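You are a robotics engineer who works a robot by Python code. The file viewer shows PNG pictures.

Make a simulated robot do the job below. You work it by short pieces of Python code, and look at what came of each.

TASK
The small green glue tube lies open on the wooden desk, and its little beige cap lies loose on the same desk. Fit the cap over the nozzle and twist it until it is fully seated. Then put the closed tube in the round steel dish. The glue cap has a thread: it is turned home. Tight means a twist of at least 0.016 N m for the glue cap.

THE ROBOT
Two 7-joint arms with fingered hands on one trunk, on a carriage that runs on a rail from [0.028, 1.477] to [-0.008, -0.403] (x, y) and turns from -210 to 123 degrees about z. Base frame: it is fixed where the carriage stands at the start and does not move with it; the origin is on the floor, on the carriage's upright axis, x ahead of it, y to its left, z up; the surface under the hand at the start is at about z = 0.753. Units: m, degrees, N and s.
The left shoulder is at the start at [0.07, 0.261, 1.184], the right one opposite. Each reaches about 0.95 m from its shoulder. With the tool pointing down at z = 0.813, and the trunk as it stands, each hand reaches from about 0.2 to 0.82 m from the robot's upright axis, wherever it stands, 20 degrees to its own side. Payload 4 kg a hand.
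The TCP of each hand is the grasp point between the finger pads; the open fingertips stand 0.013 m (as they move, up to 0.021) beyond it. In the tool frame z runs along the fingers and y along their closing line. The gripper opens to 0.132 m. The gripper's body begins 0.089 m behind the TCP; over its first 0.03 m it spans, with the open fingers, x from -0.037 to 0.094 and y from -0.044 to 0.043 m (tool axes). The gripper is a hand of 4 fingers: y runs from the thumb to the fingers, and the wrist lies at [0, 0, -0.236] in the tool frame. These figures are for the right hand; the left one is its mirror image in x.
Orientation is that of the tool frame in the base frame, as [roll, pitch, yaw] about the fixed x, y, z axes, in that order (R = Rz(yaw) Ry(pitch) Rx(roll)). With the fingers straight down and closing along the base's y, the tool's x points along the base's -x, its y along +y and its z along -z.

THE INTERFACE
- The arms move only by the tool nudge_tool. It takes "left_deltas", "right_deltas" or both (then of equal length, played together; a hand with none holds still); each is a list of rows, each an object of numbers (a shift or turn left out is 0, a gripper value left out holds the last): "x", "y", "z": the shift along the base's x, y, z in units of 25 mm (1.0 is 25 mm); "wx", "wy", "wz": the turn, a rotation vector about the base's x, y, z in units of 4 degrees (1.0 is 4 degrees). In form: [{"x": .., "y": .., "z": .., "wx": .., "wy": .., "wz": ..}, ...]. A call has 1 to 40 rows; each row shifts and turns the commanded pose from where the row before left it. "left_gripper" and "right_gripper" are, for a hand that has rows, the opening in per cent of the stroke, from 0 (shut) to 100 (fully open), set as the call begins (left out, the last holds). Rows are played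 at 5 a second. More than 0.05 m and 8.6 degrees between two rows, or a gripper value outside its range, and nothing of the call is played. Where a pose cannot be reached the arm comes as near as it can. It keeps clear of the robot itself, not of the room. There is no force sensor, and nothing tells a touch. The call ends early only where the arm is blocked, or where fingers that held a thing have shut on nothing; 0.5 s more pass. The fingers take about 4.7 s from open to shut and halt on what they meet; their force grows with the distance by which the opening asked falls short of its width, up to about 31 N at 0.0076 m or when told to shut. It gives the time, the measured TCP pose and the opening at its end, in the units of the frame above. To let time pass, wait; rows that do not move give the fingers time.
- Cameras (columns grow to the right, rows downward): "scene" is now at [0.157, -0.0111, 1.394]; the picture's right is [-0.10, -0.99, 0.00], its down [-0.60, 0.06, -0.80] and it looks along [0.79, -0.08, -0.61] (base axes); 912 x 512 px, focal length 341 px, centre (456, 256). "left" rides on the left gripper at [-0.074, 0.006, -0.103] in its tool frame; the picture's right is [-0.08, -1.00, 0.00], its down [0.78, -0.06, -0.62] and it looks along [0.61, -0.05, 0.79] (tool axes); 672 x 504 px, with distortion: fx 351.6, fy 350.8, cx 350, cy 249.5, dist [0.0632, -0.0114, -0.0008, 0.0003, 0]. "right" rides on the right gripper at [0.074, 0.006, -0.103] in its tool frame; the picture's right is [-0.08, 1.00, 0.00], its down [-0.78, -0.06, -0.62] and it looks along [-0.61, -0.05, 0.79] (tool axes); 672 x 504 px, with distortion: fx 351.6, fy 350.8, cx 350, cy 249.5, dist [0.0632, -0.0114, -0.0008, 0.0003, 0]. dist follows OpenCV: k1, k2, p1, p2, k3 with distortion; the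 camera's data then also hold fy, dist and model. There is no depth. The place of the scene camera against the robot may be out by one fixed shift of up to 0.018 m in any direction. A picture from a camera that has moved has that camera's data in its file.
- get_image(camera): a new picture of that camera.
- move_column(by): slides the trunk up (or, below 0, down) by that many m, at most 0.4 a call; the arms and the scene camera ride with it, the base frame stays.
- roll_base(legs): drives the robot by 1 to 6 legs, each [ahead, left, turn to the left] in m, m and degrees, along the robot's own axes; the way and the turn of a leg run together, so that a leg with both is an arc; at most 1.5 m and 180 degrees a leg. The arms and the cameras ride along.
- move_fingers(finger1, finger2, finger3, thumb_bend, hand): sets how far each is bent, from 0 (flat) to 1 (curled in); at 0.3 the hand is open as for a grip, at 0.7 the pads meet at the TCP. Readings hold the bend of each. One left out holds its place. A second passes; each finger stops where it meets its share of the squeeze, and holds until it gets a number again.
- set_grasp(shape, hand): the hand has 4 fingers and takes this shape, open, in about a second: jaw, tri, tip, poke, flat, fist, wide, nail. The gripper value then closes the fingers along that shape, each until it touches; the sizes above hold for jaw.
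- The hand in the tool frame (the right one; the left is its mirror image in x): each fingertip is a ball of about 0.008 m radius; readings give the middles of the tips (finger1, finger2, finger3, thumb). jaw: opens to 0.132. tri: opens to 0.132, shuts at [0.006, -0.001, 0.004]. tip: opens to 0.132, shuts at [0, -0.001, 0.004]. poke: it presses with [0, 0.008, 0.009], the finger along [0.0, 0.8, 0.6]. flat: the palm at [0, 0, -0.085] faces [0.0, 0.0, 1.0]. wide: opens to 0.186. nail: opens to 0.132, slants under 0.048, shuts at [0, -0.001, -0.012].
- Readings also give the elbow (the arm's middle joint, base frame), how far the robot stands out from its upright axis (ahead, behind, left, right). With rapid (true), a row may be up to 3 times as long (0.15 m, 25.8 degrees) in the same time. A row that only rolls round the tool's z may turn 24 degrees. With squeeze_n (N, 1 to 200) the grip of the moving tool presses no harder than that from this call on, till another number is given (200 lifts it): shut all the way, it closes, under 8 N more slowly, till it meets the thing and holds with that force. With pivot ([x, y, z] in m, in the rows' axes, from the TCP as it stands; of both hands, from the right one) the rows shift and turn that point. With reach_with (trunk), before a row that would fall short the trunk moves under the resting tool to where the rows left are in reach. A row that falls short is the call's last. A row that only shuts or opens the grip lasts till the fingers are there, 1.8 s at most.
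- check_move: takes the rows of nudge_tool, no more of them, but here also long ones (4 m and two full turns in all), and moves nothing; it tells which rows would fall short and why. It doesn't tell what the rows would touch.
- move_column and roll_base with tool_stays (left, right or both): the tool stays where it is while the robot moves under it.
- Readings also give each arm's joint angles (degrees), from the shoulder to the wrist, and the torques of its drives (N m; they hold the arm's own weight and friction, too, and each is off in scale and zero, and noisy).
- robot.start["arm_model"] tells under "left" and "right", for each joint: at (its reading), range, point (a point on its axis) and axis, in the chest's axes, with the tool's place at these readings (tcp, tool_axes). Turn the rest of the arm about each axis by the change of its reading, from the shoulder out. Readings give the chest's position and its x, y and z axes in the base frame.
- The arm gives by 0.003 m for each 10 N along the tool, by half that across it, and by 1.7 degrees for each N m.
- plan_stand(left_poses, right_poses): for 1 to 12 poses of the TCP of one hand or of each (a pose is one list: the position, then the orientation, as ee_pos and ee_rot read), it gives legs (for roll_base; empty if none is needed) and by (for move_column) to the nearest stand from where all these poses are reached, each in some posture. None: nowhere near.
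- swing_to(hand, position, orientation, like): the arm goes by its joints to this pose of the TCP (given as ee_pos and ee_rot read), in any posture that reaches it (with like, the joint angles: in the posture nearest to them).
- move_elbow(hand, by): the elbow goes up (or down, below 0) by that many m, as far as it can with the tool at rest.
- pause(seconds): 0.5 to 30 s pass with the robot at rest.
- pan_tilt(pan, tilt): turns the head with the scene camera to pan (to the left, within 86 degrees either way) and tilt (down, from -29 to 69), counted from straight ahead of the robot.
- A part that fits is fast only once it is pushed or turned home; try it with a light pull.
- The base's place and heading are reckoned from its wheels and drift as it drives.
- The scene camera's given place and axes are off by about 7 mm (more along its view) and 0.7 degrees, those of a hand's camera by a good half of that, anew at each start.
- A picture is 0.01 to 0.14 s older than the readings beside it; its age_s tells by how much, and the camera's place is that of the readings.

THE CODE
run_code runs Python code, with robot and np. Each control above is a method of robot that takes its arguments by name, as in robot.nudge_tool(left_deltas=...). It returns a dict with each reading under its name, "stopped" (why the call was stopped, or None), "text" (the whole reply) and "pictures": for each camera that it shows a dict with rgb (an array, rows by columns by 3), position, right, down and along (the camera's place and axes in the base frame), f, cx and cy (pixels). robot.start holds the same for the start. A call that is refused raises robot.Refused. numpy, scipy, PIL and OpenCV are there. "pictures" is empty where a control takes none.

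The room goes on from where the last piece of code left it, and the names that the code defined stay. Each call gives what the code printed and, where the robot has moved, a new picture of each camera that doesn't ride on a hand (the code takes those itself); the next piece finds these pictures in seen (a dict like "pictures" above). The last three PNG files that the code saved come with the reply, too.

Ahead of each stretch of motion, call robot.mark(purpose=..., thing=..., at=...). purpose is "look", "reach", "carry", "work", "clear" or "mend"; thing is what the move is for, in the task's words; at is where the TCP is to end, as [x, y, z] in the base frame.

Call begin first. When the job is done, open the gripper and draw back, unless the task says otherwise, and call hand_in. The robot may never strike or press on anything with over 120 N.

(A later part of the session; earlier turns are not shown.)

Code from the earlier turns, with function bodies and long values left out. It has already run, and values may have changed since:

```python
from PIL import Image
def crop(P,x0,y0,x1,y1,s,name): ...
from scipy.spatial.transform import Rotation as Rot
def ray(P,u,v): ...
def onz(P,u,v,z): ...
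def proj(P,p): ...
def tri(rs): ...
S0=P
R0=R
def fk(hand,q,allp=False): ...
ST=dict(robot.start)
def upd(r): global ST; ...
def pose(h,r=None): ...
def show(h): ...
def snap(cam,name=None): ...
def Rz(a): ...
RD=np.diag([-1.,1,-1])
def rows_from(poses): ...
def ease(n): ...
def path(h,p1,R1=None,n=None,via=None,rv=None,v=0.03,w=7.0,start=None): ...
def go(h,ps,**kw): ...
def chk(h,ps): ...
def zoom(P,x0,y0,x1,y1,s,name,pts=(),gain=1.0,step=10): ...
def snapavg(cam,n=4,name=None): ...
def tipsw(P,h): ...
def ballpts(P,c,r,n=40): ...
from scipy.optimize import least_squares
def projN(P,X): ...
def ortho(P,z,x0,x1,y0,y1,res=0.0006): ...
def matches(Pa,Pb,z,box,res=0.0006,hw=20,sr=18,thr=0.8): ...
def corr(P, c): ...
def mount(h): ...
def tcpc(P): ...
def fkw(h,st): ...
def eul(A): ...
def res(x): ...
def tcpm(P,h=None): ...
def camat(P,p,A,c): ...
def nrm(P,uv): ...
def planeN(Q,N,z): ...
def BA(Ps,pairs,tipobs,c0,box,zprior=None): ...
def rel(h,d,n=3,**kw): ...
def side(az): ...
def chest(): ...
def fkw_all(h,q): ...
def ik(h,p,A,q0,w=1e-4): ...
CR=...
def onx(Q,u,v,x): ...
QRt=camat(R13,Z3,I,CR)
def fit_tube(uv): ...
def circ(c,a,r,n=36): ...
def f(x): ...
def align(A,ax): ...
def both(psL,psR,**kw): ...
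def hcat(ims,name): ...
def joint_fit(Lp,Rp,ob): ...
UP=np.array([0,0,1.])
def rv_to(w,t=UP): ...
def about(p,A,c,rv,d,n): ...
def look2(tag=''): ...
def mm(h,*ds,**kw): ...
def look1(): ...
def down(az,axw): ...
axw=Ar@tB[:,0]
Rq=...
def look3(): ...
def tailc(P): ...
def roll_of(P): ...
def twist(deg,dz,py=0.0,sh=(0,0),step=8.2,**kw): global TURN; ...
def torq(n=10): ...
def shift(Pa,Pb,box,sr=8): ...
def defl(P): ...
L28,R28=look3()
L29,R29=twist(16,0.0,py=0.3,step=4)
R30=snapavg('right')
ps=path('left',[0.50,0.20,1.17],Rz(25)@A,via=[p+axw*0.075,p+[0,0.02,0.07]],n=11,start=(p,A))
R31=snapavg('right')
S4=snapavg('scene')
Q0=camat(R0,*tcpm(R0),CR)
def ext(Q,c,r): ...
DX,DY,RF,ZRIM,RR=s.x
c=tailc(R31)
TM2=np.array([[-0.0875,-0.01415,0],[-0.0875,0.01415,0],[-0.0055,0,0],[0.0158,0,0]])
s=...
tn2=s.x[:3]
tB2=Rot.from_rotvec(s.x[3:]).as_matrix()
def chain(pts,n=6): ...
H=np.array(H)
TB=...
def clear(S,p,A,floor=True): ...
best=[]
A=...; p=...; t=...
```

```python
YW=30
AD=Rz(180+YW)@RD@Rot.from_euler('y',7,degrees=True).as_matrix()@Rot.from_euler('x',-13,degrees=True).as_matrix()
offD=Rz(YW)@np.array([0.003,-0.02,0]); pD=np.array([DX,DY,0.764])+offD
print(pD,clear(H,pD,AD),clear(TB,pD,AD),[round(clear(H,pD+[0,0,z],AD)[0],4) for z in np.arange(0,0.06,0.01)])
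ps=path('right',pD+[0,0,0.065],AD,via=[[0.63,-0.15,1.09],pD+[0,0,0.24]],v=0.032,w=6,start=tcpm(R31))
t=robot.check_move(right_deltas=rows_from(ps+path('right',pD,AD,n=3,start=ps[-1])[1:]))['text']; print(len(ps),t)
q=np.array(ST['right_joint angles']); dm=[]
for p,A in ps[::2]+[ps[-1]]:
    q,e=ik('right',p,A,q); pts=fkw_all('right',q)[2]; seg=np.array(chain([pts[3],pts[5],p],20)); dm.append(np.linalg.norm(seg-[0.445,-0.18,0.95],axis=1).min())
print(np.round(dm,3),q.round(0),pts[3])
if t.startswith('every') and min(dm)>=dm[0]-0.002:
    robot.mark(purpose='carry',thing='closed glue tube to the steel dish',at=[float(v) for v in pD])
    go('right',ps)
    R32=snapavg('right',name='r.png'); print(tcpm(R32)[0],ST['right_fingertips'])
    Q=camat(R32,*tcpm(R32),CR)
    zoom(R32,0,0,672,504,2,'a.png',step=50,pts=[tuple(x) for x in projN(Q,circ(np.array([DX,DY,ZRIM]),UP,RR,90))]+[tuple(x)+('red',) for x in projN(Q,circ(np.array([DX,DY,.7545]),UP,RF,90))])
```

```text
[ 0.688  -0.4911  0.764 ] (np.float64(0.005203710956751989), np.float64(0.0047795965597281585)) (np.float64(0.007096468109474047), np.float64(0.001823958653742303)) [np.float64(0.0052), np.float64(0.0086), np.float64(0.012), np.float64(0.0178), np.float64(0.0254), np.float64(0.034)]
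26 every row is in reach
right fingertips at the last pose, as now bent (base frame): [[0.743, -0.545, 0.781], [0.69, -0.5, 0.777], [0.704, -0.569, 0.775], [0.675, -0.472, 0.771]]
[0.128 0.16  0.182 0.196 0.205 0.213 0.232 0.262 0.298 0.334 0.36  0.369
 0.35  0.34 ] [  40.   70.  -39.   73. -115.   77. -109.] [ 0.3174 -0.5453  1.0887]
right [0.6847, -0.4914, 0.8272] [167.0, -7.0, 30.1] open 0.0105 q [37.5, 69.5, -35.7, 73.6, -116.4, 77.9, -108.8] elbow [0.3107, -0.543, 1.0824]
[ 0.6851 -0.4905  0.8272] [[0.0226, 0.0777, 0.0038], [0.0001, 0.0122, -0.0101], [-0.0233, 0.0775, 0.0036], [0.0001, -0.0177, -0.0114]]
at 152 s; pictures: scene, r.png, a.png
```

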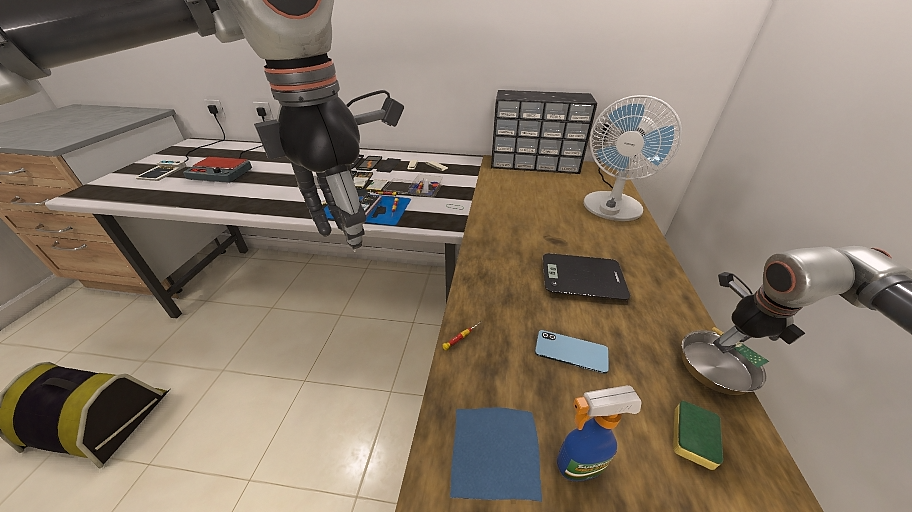

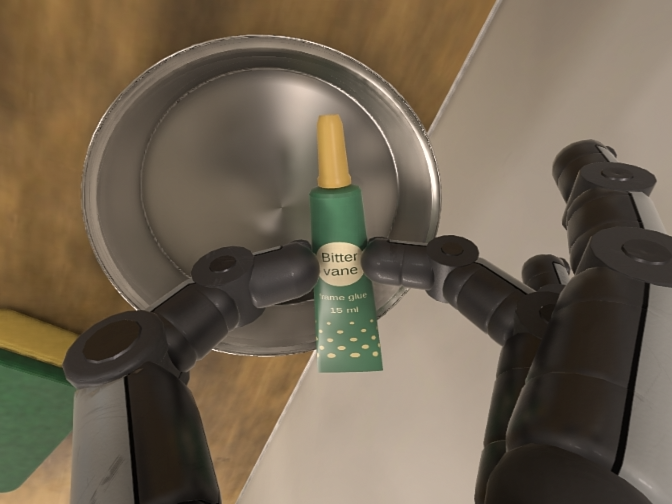

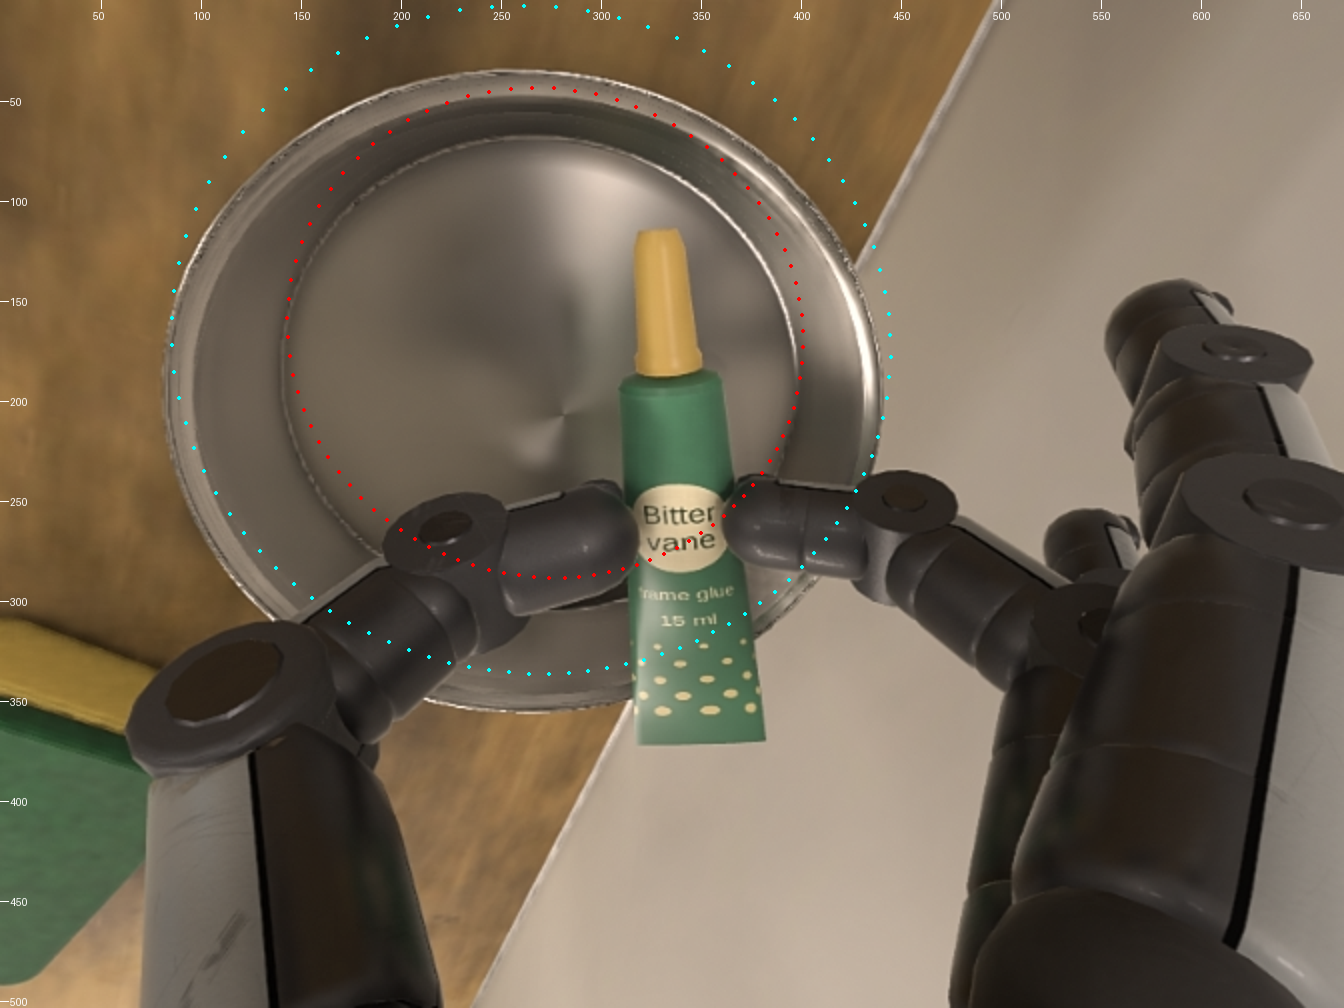

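```python
Q=camat(R32,*tcpm(R32),CR)
M,A_,B_=matches(Q0,Q,0.7527,(0.52,0.80,-0.56,-0.30),res=0.0006,sr=22,thr=0.7); print(len(M),np.median([m[2:] for m in M],axis=0) if M else None)
def f(x): return np.r_[(ext(Q0,[x[0],x[1],x[5]],x[2])-[272,365,0,224.5])[[0,1,3]],ext(Q0,[x[0],x[1],x[3]],x[4])-[259.3,374.5,140.2,242.5],
  0.5*(ext(Q,[x[0],x[1],x[5]],x[2])-[140,398,67.5,0])[:3],0.5*(ext(Q,[x[0],x[1],x[3]],x[4])-[80.5,441,34,356]),0.5*(proj(Q,[x[0],x[1],x[5]])-[281,206.5])]
s=least_squares(f,[.67,-.478,.06,.785,.075,.76],x_scale=1e-3); print(s.x,s.fun.round(1))
Image.fromarray(np.hstack([A_,B_])).save('a.png'); zoom(S4,670,320,775,405,9,'b.png',gain=1.5)
```

```text
0 None
[ 0.6687 -0.4749  0.0627  0.7947  0.074   0.7657] [-0.4 -1.3 -0.8 -0.4 -1.5  0.6 -1.  -0.7 -0.2 -0.3 -0.6  0.  -0.5 -0.2
 -0.2  0.3]
at 152 s; pictures: a.png, b.png
```

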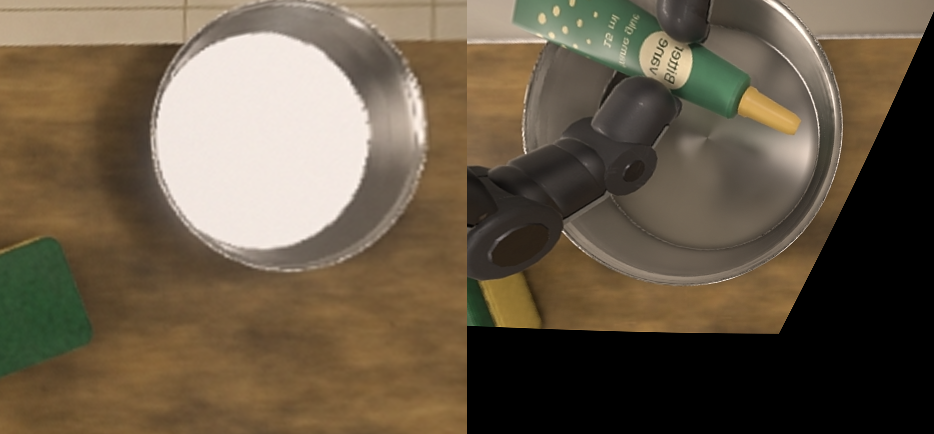

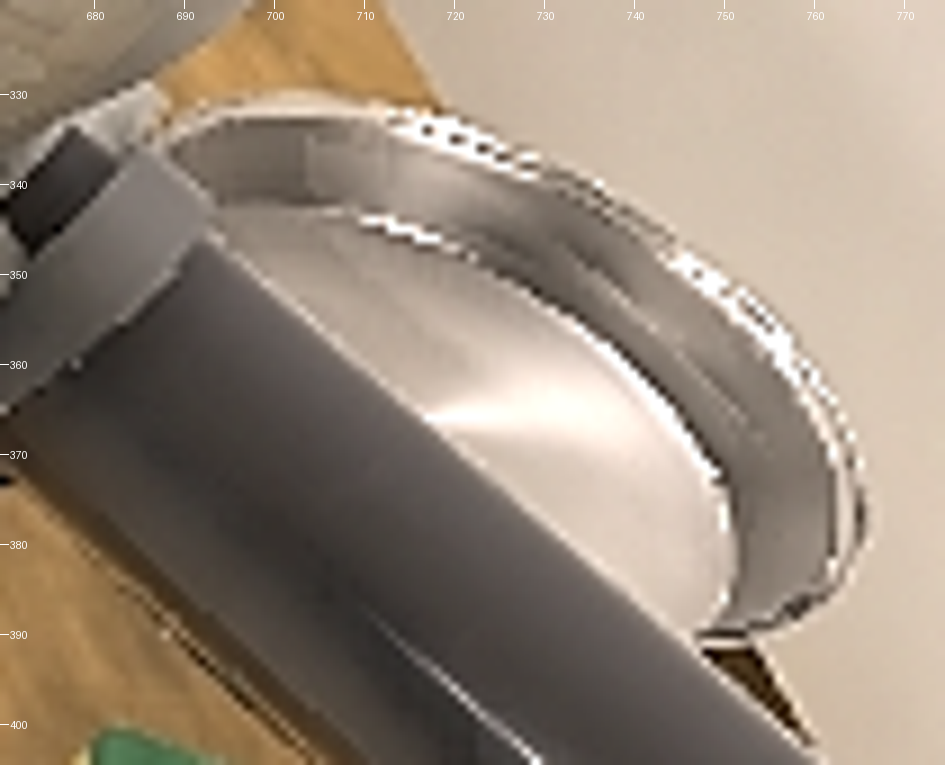

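```python
DX,DY,RF,ZRIM,RR,ZF=s.x
def clear(S,p,A):
    W=p+S[:,:3]@A.T; rz=np.c_[np.hypot(W[:,0]-DX,W[:,1]-DY),W[:,2]]; a=np.array([RF+.001,ZF]); b=np.array([RR-.002,ZRIM-.001]); t=np.clip((rz-a)@(b-a)/((b-a)@(b-a)),0,1)
    d=np.linalg.norm(rz-a-np.outer(t,b-a),axis=1)-.0015-S[:,3]
    return round(float(d.min()),4),round(float((W[:,2]-ZF-S[:,3]).min()),4)
s2=least_squares(lambda x:(projN(QRt,x[:3]+TM2@Rot.from_rotvec(x[3:]).as_matrix().T)-np.array([(318.5,372.3),(383,370.3),(334.5,183),(329.7,114.8)])).ravel(),[0.03,0,0.003,0,-0.2,0],x_scale=[1e-3]*3+[1e-2]*3)
tn2=s2.x[:3]; tB2=Rot.from_rotvec(s2.x[3:]).as_matrix(); print(tn2,np.degrees(s2.x[3:]))
TB=np.array([np.r_[tn2+tB2@np.array(q[:3]),q[3]] for q in ([-.087,-.0135,0,.001],[-.087,.0135,0,.001],[-.012,-.002,0,.007],[-.012,.002,0,.007],[-.05,.009,0,.0035],[-.05,-.009,0,.0035],[.012,0,0,.004])])
AD=Rz(180+YW)@RD@Rot.from_euler('y',7,degrees=True).as_matrix()@Rot.from_euler('x',-15,degrees=True).as_matrix()
res_=[]
for ox in np.arange(-0.002,0.012,0.002):
    for oy in np.arange(-0.026,-0.01,0.001):
        p=np.array([DX,DY,ZF+0.0095])+Rz(YW)@np.array([ox,oy,0]); res_.append((min(clear(H,p,AD)[0],clear(TB,p,AD)[0]),ox,oy))
_,ox,oy=max(res_); pD=np.array([DX,DY,ZF+0.0095])+Rz(YW)@np.array([ox,oy,0]); print(ox,oy,pD,clear(H,pD,AD),clear(TB,pD,AD))
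ps=path('right',pD,AD,via=[pD+[0,0,0.04]],n=9,start=tcpm(R32)); print([(clear(H,*x)[0],clear(TB,*x)[0]) for x in ps])
if clear(H,pD,AD)[0]>0.003:
    robot.mark(purpose='carry',thing='closed glue tube into the steel dish',at=[float(v) for v in pD])
    go('right',ps); R33=snapavg('right',name='r.png'); print(tcpm(R33)[0],R32['st']['right_joint torques'],ST['right_joint torques'])
```

```text
[ 0.0278 -0.0016  0.0077] [ -0.799  -14.5965   0.2446]
0.006 -0.019999999999999993 [ 0.6839 -0.4892  0.7752] (0.0076, 0.0039) (0.0077, -0.001)
[(0.0385, 0.0285), (0.0352, 0.0257), (0.0308, 0.0221), (0.0258, 0.0185), (0.0208, 0.0159), (0.0165, 0.014), (0.0136, 0.012), (0.0113, 0.0102), (0.0093, 0.0087), (0.0076, 0.0077)]
right [0.6854, -0.4888, 0.7754] [165.2, -7.2, 29.9] open 0.0105 q [34.4, 67.1, -37.6, 71.7, -119.6, 71.7, -106.6] elbow [0.3156, -0.5399, 1.0668]
[ 0.6857 -0.4894  0.7761] [9.15, 15.16, 10.05, 2.51, 0.42, -0.16, 0.03] [8.79, 15.19, 10.01, 2.03, 0.46, -0.12, -0.05]
at 154 s; pictures: scene, r.png
```

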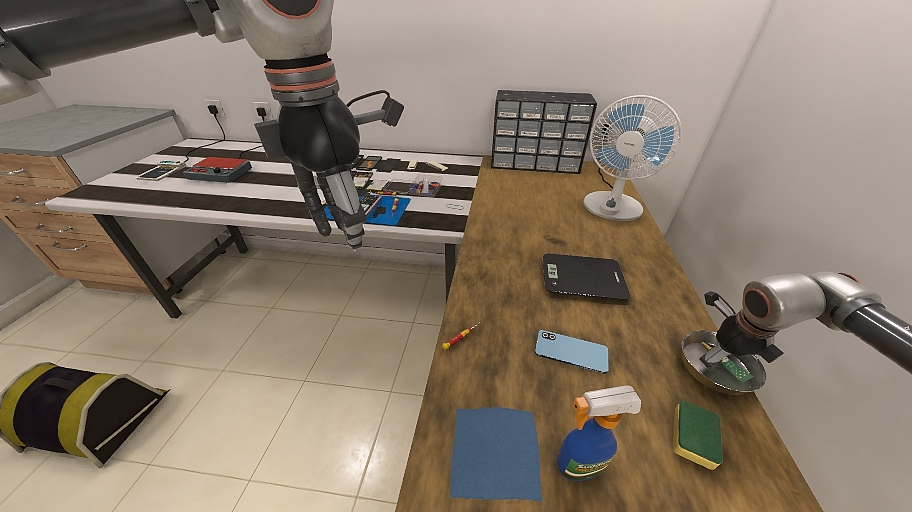

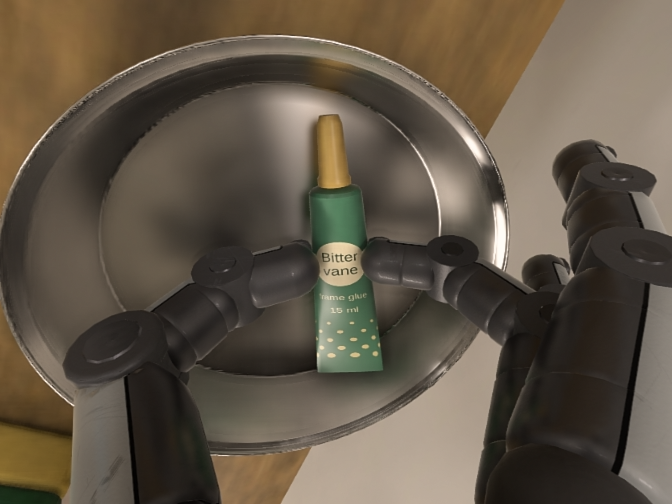

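```python
robot.mark(purpose='clear',thing='closed glue tube',at=[0.66,-0.44,0.93])
r=upd(robot.nudge_tool(right_deltas=[{}],right_gripper=19)); show('right')
R34=snapavg('right',name='r.png'); print(ST['right_fingertips'],ST['right_joint torques'])
```

```text
right [0.6853, -0.4889, 0.7755] [165.2, -7.2, 29.9] open 0.0257 q [34.3, 67.1, -37.6, 71.8, -119.6, 71.8, -106.6] elbow [0.3156, -0.5399, 1.0668]
[[0.0233, 0.1016, -0.0127], [-0.0004, 0.0205, -0.0112], [-0.0227, 0.0993, -0.0089], [0.0, -0.0226, -0.0128]] [9.24, 14.75, 9.51, 2.46, 0.45, -0.16, -0.08]
at 155 s; pictures: scene, r.png
```

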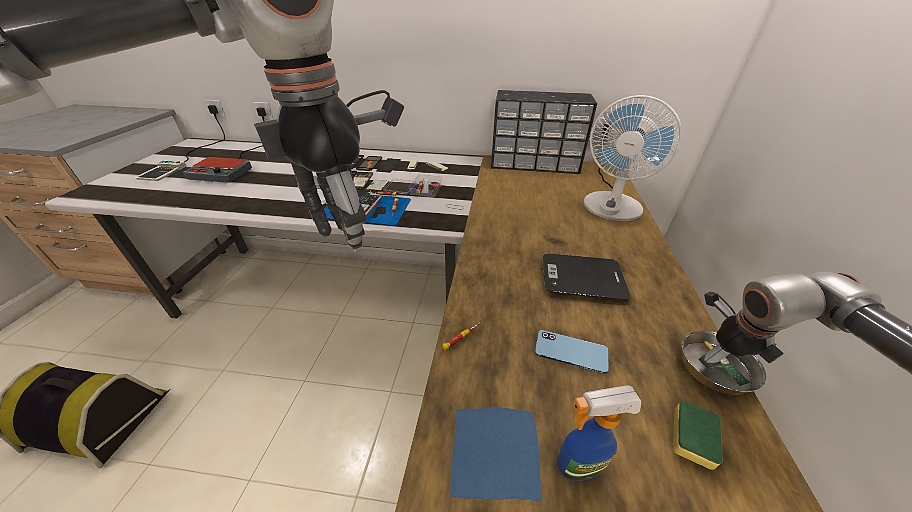

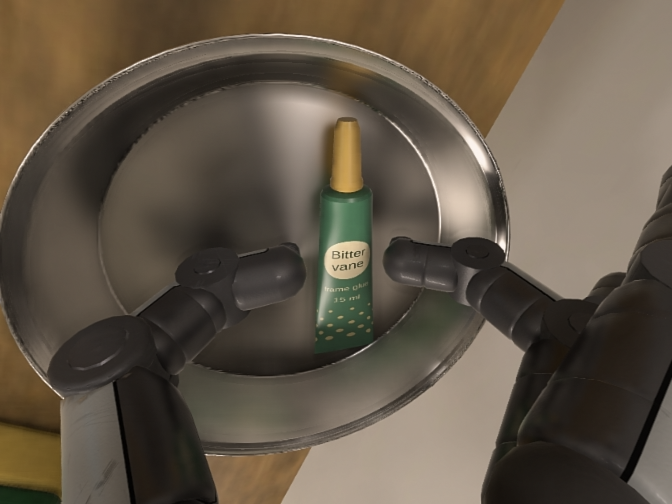

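```python
p,A=tcpm(R34)
go('right',path('right',p+[-0.003,0.006,0.075],A,n=7,start=(p,A)))
R35=snapavg('right'); zoom(R35,280,50,420,300,4,'b.png',gain=1.3)
psR=path('right',[0.66,-0.45,0.98],Rz(180+YW)@RD,n=12); pl,Al=pose('left'); psL=path('left',pl+[-0.02,0.03,0],Al,n=12)
robot.mark(purpose='clear',thing='closed glue tube',at=[0.66,-0.45,0.98])
both(psL,psR,left_gripper=75,right_gripper=75)
R36=snapavg('right',name='r.png'); S5=snapavg('scene')
O0,_,_=ortho(S0,0.757,0.28,1.1,-0.6,0.16,0.0013); O1,_,_=ortho(S5,0.757,0.28,1.1,-0.6,0.16,0.0013)
Image.fromarray(np.hstack([O0,O1])[::-1]).save('a.png')
```

```text
right [0.6831, -0.4814, 0.854] [165.2, -7.2, 30.0] open 0.0253 q [39.3, 71.0, -36.2, 78.1, -117.4, 80.4, -105.1] elbow [0.3127, -0.5499, 1.091]
left [0.4801, 0.2303, 1.1675] [-179.3, 2.8, 130.1] open 0.0982 q [115.8, 29.5, -93.3, 86.0, -67.2, 98.0, -95.2] elbow [0.2699, 0.4925, 1.3305]
right [0.6584, -0.4493, 0.9783] [179.8, 0.3, 29.8] open 0.0966 q [57.7, 67.0, -34.9, 71.6, -110.7, 109.0, -111.5] elbow [0.3497, -0.5294, 1.1208]
at 160 s; pictures: scene, b.png, r.png, a.png
```

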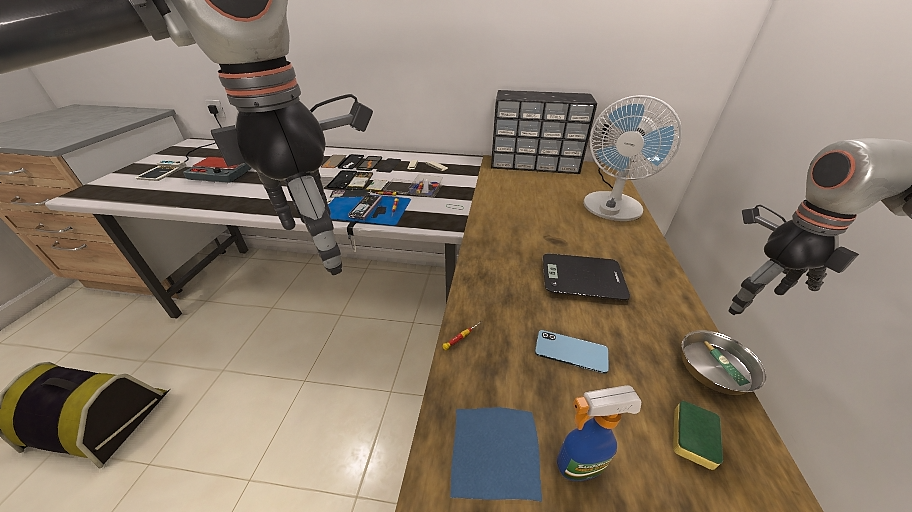

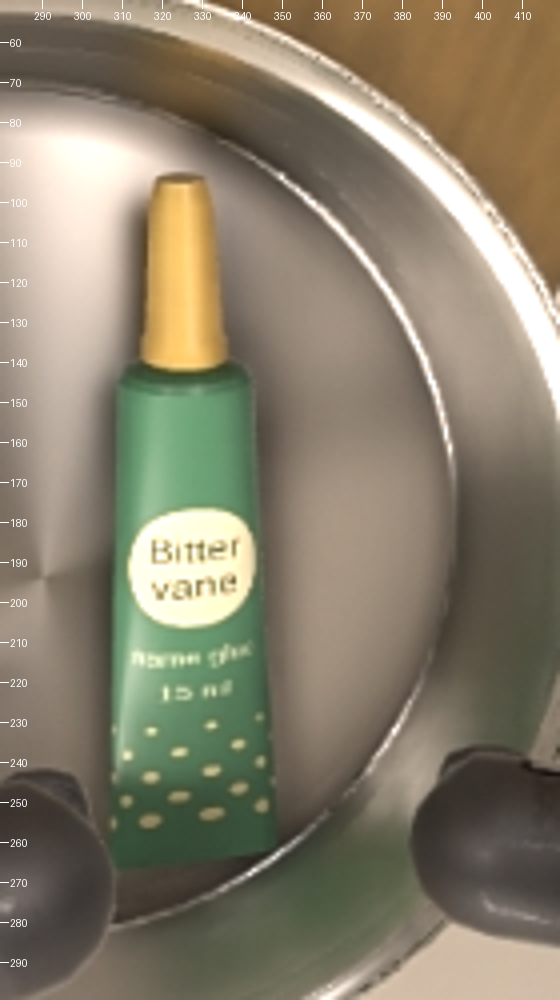

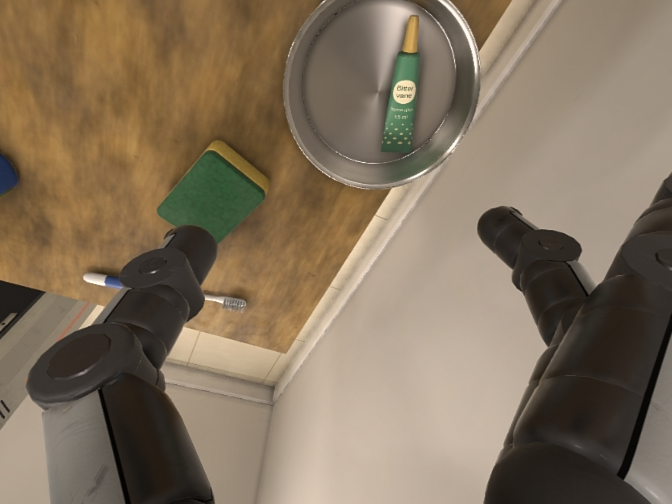

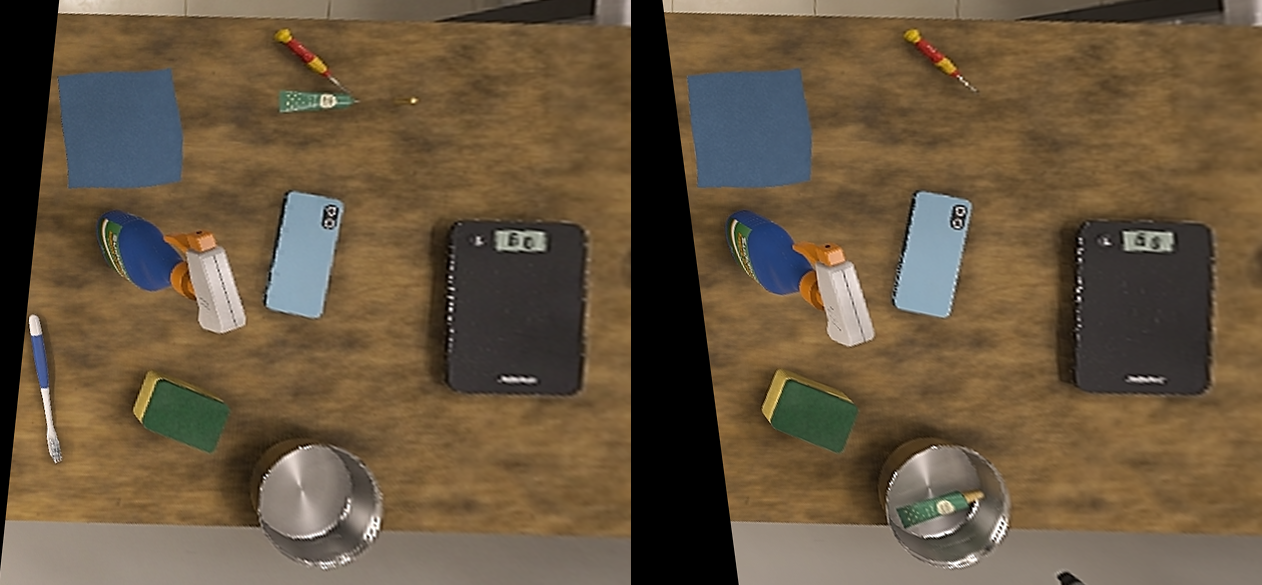

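Request:
hand_in()

```text
Handed in.
```

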